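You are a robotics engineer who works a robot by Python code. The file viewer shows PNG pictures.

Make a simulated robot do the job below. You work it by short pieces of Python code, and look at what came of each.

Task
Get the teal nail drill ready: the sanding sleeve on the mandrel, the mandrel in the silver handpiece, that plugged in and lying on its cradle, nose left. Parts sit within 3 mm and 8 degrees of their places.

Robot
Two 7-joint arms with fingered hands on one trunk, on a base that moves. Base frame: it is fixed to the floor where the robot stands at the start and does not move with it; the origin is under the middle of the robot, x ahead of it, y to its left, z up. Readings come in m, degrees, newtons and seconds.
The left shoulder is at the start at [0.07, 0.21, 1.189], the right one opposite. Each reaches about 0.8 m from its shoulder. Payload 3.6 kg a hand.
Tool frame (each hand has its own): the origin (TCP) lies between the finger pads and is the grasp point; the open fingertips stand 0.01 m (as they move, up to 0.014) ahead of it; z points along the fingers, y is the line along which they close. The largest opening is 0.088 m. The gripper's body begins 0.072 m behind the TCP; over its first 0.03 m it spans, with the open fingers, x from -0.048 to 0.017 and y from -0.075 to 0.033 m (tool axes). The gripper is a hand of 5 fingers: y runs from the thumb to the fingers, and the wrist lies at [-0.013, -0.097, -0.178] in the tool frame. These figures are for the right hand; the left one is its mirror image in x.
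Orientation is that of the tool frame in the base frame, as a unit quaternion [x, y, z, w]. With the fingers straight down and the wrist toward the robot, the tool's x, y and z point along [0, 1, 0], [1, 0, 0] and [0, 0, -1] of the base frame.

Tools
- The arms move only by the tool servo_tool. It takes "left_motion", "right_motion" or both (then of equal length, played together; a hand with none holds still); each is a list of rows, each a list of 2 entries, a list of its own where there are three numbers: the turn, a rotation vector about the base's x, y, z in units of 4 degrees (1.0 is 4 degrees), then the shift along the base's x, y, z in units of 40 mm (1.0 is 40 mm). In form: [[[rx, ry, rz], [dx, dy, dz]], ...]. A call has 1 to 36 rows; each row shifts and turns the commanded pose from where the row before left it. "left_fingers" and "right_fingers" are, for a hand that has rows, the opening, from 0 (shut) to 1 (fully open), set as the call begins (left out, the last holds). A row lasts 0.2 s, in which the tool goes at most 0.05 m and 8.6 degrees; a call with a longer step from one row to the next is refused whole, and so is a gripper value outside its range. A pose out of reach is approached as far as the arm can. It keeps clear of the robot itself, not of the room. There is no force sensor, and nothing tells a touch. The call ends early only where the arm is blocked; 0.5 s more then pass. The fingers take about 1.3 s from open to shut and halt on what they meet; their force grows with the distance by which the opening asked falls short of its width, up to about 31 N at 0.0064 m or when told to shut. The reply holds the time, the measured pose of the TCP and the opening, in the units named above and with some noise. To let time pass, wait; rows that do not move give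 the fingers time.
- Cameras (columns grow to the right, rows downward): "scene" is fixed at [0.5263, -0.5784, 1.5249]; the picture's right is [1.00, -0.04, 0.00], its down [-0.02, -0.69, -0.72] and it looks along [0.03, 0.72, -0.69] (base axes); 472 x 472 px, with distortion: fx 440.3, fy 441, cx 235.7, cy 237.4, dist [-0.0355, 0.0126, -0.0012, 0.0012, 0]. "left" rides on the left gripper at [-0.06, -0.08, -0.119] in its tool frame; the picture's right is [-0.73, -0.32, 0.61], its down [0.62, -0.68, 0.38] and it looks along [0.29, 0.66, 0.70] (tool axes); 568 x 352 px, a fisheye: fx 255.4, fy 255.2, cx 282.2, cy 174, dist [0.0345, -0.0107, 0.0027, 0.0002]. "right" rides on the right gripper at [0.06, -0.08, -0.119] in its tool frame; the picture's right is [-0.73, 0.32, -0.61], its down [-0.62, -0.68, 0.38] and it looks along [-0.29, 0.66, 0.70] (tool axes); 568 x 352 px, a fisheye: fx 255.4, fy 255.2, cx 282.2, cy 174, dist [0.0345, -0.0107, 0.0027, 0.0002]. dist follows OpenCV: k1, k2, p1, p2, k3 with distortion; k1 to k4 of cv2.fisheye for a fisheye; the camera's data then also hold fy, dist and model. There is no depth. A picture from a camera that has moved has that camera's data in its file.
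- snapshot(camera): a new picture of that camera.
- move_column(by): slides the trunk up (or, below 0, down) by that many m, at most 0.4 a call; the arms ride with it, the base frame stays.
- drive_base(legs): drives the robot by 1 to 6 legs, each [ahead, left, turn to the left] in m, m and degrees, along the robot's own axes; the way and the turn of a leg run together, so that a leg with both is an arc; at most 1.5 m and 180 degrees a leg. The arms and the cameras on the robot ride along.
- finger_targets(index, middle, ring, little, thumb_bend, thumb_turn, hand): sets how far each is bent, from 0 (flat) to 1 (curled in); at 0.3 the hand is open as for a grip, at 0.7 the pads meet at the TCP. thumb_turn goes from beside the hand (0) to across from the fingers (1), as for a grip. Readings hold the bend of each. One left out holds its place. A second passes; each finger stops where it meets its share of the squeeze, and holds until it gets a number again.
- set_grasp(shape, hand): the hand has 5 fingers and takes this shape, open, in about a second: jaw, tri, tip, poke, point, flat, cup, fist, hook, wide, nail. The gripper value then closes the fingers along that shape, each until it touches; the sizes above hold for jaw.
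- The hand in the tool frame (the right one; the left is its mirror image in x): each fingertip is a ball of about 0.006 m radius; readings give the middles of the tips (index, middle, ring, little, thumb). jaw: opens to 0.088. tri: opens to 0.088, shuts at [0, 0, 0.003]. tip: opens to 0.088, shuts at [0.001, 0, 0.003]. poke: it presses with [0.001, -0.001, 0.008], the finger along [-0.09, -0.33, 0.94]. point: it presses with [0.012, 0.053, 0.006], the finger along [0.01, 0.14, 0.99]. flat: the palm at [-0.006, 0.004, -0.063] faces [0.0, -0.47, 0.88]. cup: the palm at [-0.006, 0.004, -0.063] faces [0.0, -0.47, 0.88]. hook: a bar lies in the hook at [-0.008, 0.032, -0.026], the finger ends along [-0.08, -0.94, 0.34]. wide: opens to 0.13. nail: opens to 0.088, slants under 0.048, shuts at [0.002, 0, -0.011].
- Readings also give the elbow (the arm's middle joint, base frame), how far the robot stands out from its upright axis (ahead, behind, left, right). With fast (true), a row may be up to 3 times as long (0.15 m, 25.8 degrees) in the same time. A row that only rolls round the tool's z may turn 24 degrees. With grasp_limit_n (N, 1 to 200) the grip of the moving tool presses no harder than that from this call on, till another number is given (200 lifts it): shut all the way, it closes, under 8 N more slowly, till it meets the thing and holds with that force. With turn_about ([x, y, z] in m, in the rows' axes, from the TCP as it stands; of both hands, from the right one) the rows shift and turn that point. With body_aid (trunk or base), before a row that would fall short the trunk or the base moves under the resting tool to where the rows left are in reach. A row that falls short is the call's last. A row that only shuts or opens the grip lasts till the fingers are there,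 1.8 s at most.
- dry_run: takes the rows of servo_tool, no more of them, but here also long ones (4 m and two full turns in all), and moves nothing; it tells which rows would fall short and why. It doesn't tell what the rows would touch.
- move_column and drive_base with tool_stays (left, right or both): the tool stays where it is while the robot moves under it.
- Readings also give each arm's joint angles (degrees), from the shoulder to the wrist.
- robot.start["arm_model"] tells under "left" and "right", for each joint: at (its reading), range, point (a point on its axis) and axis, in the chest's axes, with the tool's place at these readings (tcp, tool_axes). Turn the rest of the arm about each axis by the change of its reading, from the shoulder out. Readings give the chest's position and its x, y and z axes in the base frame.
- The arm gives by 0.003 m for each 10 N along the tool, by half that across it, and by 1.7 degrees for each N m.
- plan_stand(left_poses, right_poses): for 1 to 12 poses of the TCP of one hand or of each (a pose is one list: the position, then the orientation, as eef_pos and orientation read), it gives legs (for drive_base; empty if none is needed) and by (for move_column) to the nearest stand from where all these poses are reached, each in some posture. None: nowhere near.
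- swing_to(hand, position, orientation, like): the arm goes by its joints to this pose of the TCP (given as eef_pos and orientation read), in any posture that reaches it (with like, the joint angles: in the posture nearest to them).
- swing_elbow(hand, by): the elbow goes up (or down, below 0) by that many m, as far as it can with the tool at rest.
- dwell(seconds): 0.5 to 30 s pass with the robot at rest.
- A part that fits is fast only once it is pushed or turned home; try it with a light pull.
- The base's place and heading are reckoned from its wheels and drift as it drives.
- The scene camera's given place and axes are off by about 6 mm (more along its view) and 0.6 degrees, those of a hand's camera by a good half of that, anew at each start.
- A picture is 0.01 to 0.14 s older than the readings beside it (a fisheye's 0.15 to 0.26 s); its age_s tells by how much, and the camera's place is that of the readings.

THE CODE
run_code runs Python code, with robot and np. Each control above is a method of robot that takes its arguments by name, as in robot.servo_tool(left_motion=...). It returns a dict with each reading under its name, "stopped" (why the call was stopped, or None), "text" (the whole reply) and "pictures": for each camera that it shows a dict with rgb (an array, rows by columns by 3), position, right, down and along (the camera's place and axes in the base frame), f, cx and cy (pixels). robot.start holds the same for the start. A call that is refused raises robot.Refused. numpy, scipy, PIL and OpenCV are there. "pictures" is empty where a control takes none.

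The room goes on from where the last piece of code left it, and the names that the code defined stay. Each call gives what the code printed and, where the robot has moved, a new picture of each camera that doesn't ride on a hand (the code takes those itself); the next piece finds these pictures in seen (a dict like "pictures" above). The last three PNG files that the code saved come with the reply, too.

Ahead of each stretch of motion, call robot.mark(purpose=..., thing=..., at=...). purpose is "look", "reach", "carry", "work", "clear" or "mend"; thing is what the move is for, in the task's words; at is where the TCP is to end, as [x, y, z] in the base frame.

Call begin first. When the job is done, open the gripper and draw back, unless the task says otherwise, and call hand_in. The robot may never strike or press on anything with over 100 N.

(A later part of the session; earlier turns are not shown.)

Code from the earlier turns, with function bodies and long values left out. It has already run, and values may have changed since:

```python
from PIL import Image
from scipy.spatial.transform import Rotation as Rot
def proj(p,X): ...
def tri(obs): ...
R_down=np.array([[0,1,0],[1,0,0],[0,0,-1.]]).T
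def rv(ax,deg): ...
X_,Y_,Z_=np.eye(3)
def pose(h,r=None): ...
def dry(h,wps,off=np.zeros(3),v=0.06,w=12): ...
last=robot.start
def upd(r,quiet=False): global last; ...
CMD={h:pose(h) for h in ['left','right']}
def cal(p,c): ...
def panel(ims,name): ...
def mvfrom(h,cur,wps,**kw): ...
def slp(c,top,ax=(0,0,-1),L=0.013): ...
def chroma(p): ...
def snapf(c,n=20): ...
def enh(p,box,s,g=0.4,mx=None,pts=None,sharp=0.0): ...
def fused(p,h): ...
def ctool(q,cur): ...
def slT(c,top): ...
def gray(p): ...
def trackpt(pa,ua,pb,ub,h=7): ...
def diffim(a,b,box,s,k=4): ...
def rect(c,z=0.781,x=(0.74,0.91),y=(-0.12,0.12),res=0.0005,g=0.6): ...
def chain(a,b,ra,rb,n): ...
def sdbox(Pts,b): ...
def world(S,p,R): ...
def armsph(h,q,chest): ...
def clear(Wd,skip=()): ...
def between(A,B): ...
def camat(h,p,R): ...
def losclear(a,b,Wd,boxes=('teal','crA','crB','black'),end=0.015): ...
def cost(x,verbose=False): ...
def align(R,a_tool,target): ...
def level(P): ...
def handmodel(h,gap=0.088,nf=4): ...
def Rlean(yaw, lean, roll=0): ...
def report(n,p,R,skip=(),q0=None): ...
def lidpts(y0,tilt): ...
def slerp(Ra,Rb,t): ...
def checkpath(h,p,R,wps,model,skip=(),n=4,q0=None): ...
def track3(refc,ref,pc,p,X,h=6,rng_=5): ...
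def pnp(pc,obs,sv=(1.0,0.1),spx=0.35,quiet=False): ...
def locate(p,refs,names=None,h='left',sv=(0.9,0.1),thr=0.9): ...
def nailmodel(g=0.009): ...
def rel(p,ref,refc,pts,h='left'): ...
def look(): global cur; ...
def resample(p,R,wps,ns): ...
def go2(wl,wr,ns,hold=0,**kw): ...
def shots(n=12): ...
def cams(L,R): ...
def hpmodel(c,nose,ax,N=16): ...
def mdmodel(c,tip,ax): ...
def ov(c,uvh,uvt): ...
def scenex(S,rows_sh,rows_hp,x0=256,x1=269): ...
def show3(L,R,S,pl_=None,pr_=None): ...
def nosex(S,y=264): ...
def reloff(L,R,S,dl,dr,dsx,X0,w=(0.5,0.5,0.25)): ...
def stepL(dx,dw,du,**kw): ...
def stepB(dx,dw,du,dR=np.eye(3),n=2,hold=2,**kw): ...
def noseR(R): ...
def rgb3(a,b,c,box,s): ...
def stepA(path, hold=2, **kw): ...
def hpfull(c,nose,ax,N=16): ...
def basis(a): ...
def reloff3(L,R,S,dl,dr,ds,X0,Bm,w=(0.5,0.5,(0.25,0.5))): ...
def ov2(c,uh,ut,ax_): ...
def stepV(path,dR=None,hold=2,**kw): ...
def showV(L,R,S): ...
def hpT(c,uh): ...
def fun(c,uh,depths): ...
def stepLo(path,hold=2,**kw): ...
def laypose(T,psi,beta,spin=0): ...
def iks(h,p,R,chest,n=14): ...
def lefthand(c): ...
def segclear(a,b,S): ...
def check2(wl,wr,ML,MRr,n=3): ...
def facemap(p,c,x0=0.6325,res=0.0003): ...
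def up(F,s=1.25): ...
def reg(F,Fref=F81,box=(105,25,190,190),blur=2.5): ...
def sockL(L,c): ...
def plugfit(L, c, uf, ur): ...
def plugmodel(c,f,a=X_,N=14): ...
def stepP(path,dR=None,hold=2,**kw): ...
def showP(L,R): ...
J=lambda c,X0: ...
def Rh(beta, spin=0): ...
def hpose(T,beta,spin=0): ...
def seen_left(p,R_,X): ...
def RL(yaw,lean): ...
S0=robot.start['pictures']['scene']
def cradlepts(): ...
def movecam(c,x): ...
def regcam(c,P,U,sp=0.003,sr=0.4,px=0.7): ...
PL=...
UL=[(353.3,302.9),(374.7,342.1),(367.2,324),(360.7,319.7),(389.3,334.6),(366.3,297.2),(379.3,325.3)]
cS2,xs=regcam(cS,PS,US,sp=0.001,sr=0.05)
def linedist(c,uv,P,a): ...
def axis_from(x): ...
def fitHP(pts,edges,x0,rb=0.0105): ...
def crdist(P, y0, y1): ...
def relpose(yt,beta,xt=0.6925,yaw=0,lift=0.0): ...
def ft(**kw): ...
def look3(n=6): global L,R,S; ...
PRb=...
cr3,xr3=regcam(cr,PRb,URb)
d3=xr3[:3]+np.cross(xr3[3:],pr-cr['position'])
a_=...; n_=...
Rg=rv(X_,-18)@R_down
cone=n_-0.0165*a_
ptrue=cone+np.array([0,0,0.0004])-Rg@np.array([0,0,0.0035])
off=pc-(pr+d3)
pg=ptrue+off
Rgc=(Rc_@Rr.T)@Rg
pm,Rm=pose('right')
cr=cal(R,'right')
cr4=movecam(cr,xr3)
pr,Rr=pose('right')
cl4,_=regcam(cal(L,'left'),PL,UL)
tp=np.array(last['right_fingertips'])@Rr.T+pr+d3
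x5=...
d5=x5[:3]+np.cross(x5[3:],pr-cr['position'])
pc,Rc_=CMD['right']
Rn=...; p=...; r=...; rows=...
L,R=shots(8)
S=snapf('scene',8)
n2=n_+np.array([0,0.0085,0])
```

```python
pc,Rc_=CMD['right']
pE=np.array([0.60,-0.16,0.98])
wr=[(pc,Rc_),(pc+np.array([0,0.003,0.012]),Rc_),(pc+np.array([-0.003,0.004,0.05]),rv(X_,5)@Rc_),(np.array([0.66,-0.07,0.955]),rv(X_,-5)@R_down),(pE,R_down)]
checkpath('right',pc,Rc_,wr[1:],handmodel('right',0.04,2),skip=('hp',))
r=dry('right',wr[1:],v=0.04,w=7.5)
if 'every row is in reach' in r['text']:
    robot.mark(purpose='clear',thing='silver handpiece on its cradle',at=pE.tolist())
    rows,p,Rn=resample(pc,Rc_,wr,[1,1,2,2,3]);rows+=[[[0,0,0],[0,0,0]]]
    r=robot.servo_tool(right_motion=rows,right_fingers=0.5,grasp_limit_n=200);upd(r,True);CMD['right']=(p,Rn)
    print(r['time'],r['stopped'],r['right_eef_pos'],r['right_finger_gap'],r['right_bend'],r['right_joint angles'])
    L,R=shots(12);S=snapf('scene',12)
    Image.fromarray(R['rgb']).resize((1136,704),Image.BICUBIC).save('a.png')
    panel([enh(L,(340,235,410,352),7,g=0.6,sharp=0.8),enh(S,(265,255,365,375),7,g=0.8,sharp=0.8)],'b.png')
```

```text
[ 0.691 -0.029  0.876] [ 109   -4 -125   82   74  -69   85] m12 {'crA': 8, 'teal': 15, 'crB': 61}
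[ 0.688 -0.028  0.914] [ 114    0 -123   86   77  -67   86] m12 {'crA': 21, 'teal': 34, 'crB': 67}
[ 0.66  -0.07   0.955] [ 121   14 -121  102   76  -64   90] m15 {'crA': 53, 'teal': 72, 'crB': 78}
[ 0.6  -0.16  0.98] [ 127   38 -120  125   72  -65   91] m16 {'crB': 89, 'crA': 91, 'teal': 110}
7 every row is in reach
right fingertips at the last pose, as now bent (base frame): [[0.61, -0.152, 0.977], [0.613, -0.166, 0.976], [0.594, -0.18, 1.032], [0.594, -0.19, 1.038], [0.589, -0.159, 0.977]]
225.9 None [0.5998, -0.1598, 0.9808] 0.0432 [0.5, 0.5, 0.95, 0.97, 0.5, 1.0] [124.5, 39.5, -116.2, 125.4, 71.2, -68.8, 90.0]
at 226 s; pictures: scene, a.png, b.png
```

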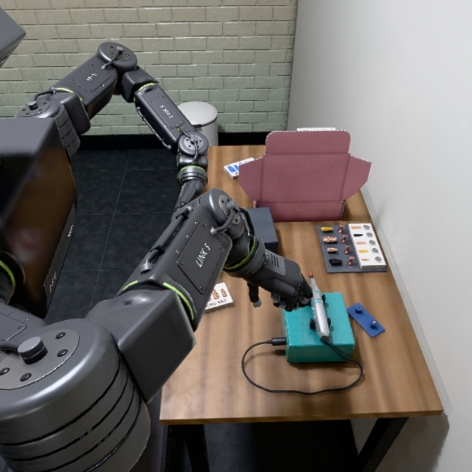

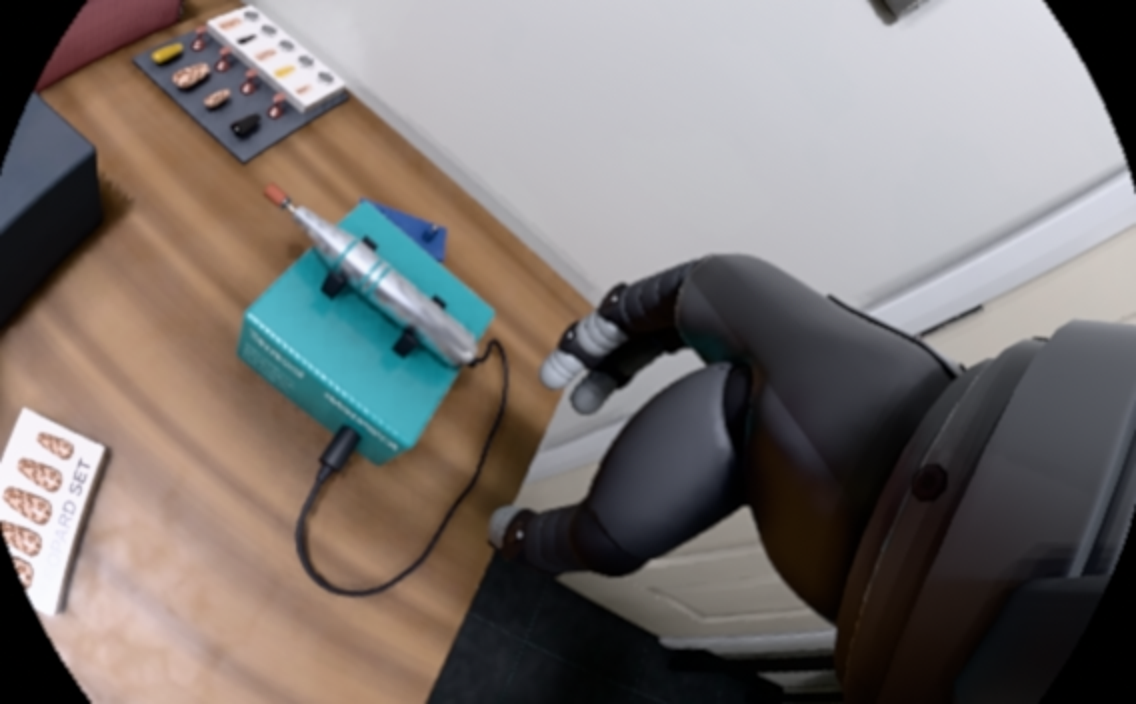

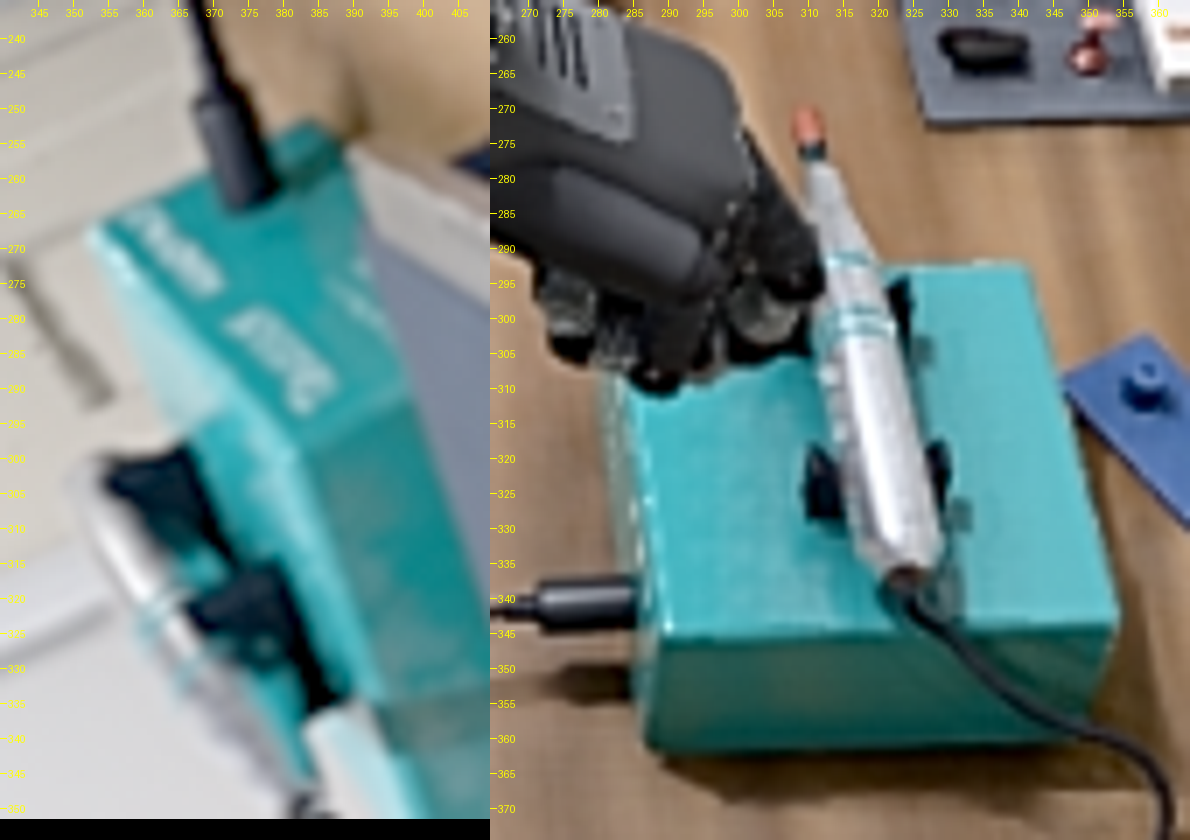

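```python
L,R=shots(16);S=snapf('scene',16)
cr=cal(R,'right')
Pq=np.array([(0.632,-0.033,0.842),(0.751,-0.033,0.842),(0.751,-0.149,0.842),(0.632,-0.149,0.842),(0.632,-0.149,0.7805),(0.632,-0.033,0.7805),(0.6757,-0.0635,0.842),(0.6757,-0.117,0.842)])
print(proj(cr,Pq).round(1))
enh(R,(115,85,260,245),7,g=0.8,sharp=0.8,pts=proj(cr,Pq)).save('a.png')
panel([enh(R,(128,88,168,128),15,g=0.8,sharp=0.8),enh(R,(152,205,192,245),15,g=0.6,sharp=0.8)],'b.png')
S0f=dict(S0);S0f['f32']=S0['rgb'].astype(float)
rgb3(S0f,S,S,(160,120,450,425),3).save('l.png')
```

```text
[[120.7 156.2]
 [182.3  98.8]
 [247.  153.8]
 [203.7 222.4]
 [187.  233.2]
 [116.5 177.9]
 [165.1 148.3]
 [200.4 177.1]]
at 226 s; pictures: a.png, b.png, l.png
```

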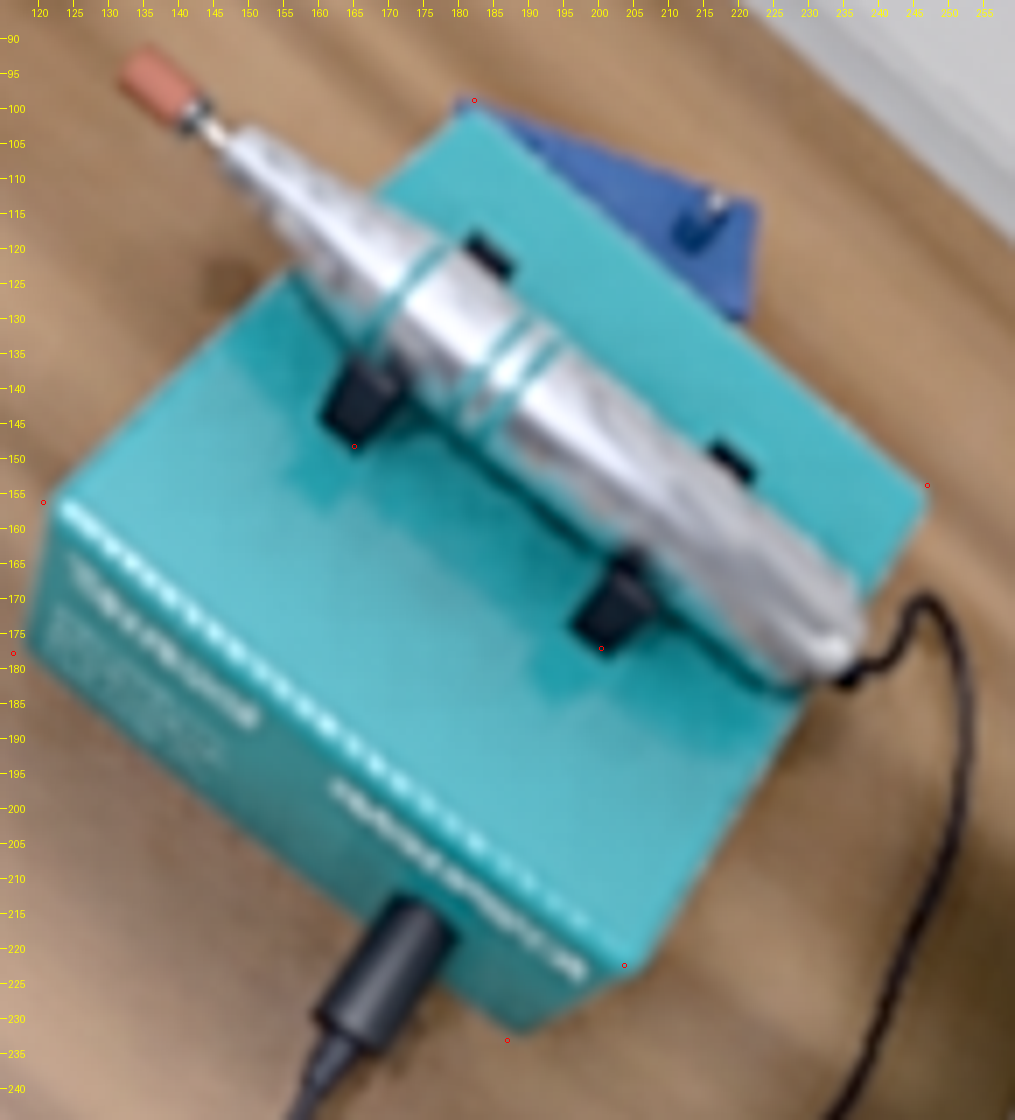

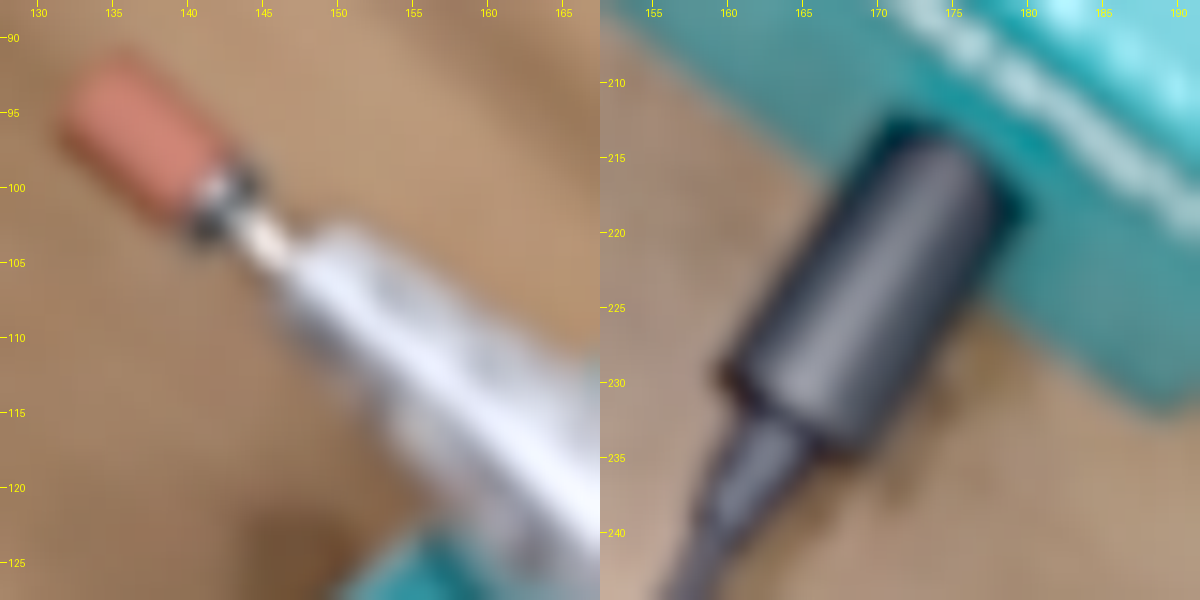

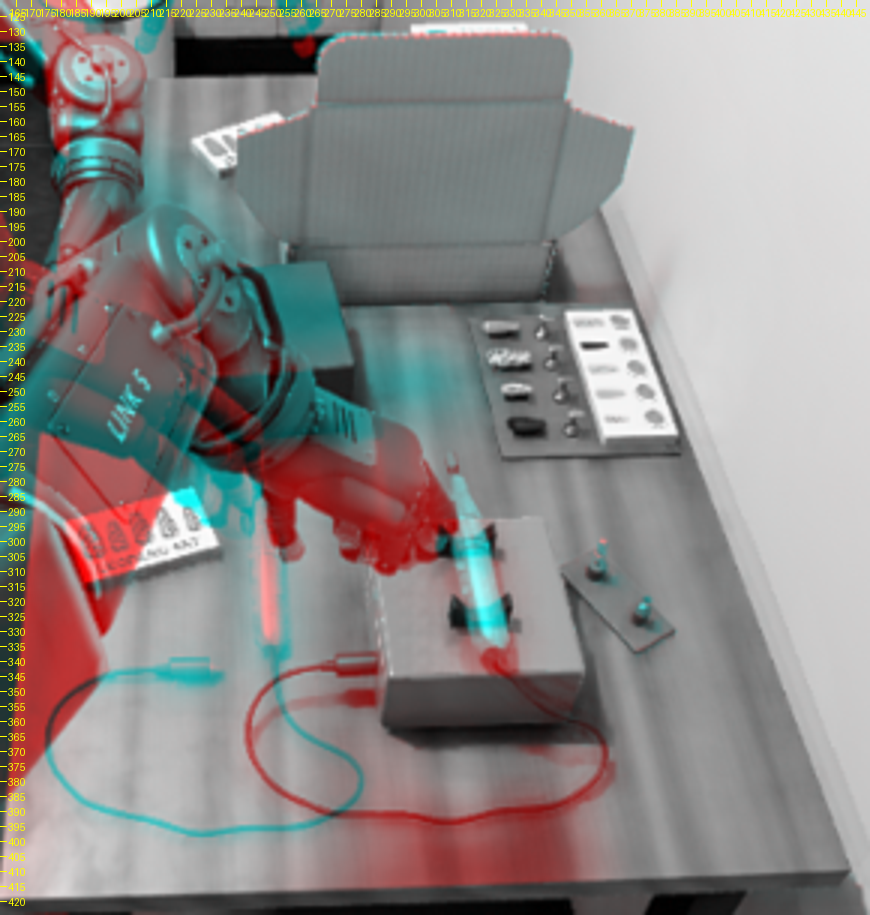

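```python
c6,_=regcam(cr,Pq[[1,2,6,7,4]],[(182.3,99.8),(247.3,155.3),(165.3,149.2),(201,178.2),(188.5,232.6)])
n_,a_=fitHP([(c6,0,(148.3,105.5),0.7),(c6,-0.022,(133.7,93.8),0.7),(cS2,0,(311.6,278.5),0.7),(cS2,-0.022,(309.5,270.5),0.7),(cS2,0.131,(323.5,336.8),0.7),(c6,0.131,(232,177),0.4)],
  [(c6,(179.5,143),(193,129.5),0.7),(c6,(214,171.5),(227,158.5),0.7)],np.r_[0.693,-0.013,0.86,0,0])
print('pitch',np.degrees(np.arcsin(a_[2])).round(1),'yaw',np.degrees(np.arcsin(a_[0])).round(1))
for y in(-0.1125,-0.0857,-0.0588):
    P=n_+(y-n_[1])/a_[1]*a_;print(y,P,'from tail',round(0.131+(y-n_[1]),4))
print('tip-nose mm',np.linalg.norm(tri([(c6,(133.7,93.8)),(cS2,(309.5,270.5))])[0]-tri([(c6,(148.3,105.5)),(cS2,(311.6,278.5))])[0])*1000)
print(last['left_eef_pos'],last['left_finger_gap'],last['right_eef_pos'],last['right_finger_gap'])
```

```text
cam shift mm [-0.4  0.9  1.9] deg [ 0.12  0.05 -0.1 ] res 0.9
res [-0.2 -0.3  0.5 -0.3 -0.2  0.3 -0.  -0.1  0.4 -0.3  0.7 -0.3 -0.7 -0.3]
nose [ 0.6921 -0.0152  0.8632] tail [ 0.695  -0.1461  0.86  ] axis [-0.022   0.9994  0.0248] widths [np.float64(21.7), np.float64(21.4)]
pitch 1.4 yaw -1.3
-0.1125 [ 0.6942 -0.1125  0.8608] from tail 0.0337
-0.0857 [ 0.6936 -0.0857  0.8615] from tail 0.0605
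-0.0588 [ 0.693  -0.0588  0.8621] from tail 0.0874
tip-nose mm 23.527034203778125
[0.4832, 0.0753, 0.8987] 0.0247 [0.5998, -0.1598, 0.9808] 0.0432
at 226 s; pictures: none, as the robot has not moved
```

Request:
hand_in()

```text
Handed in.
```

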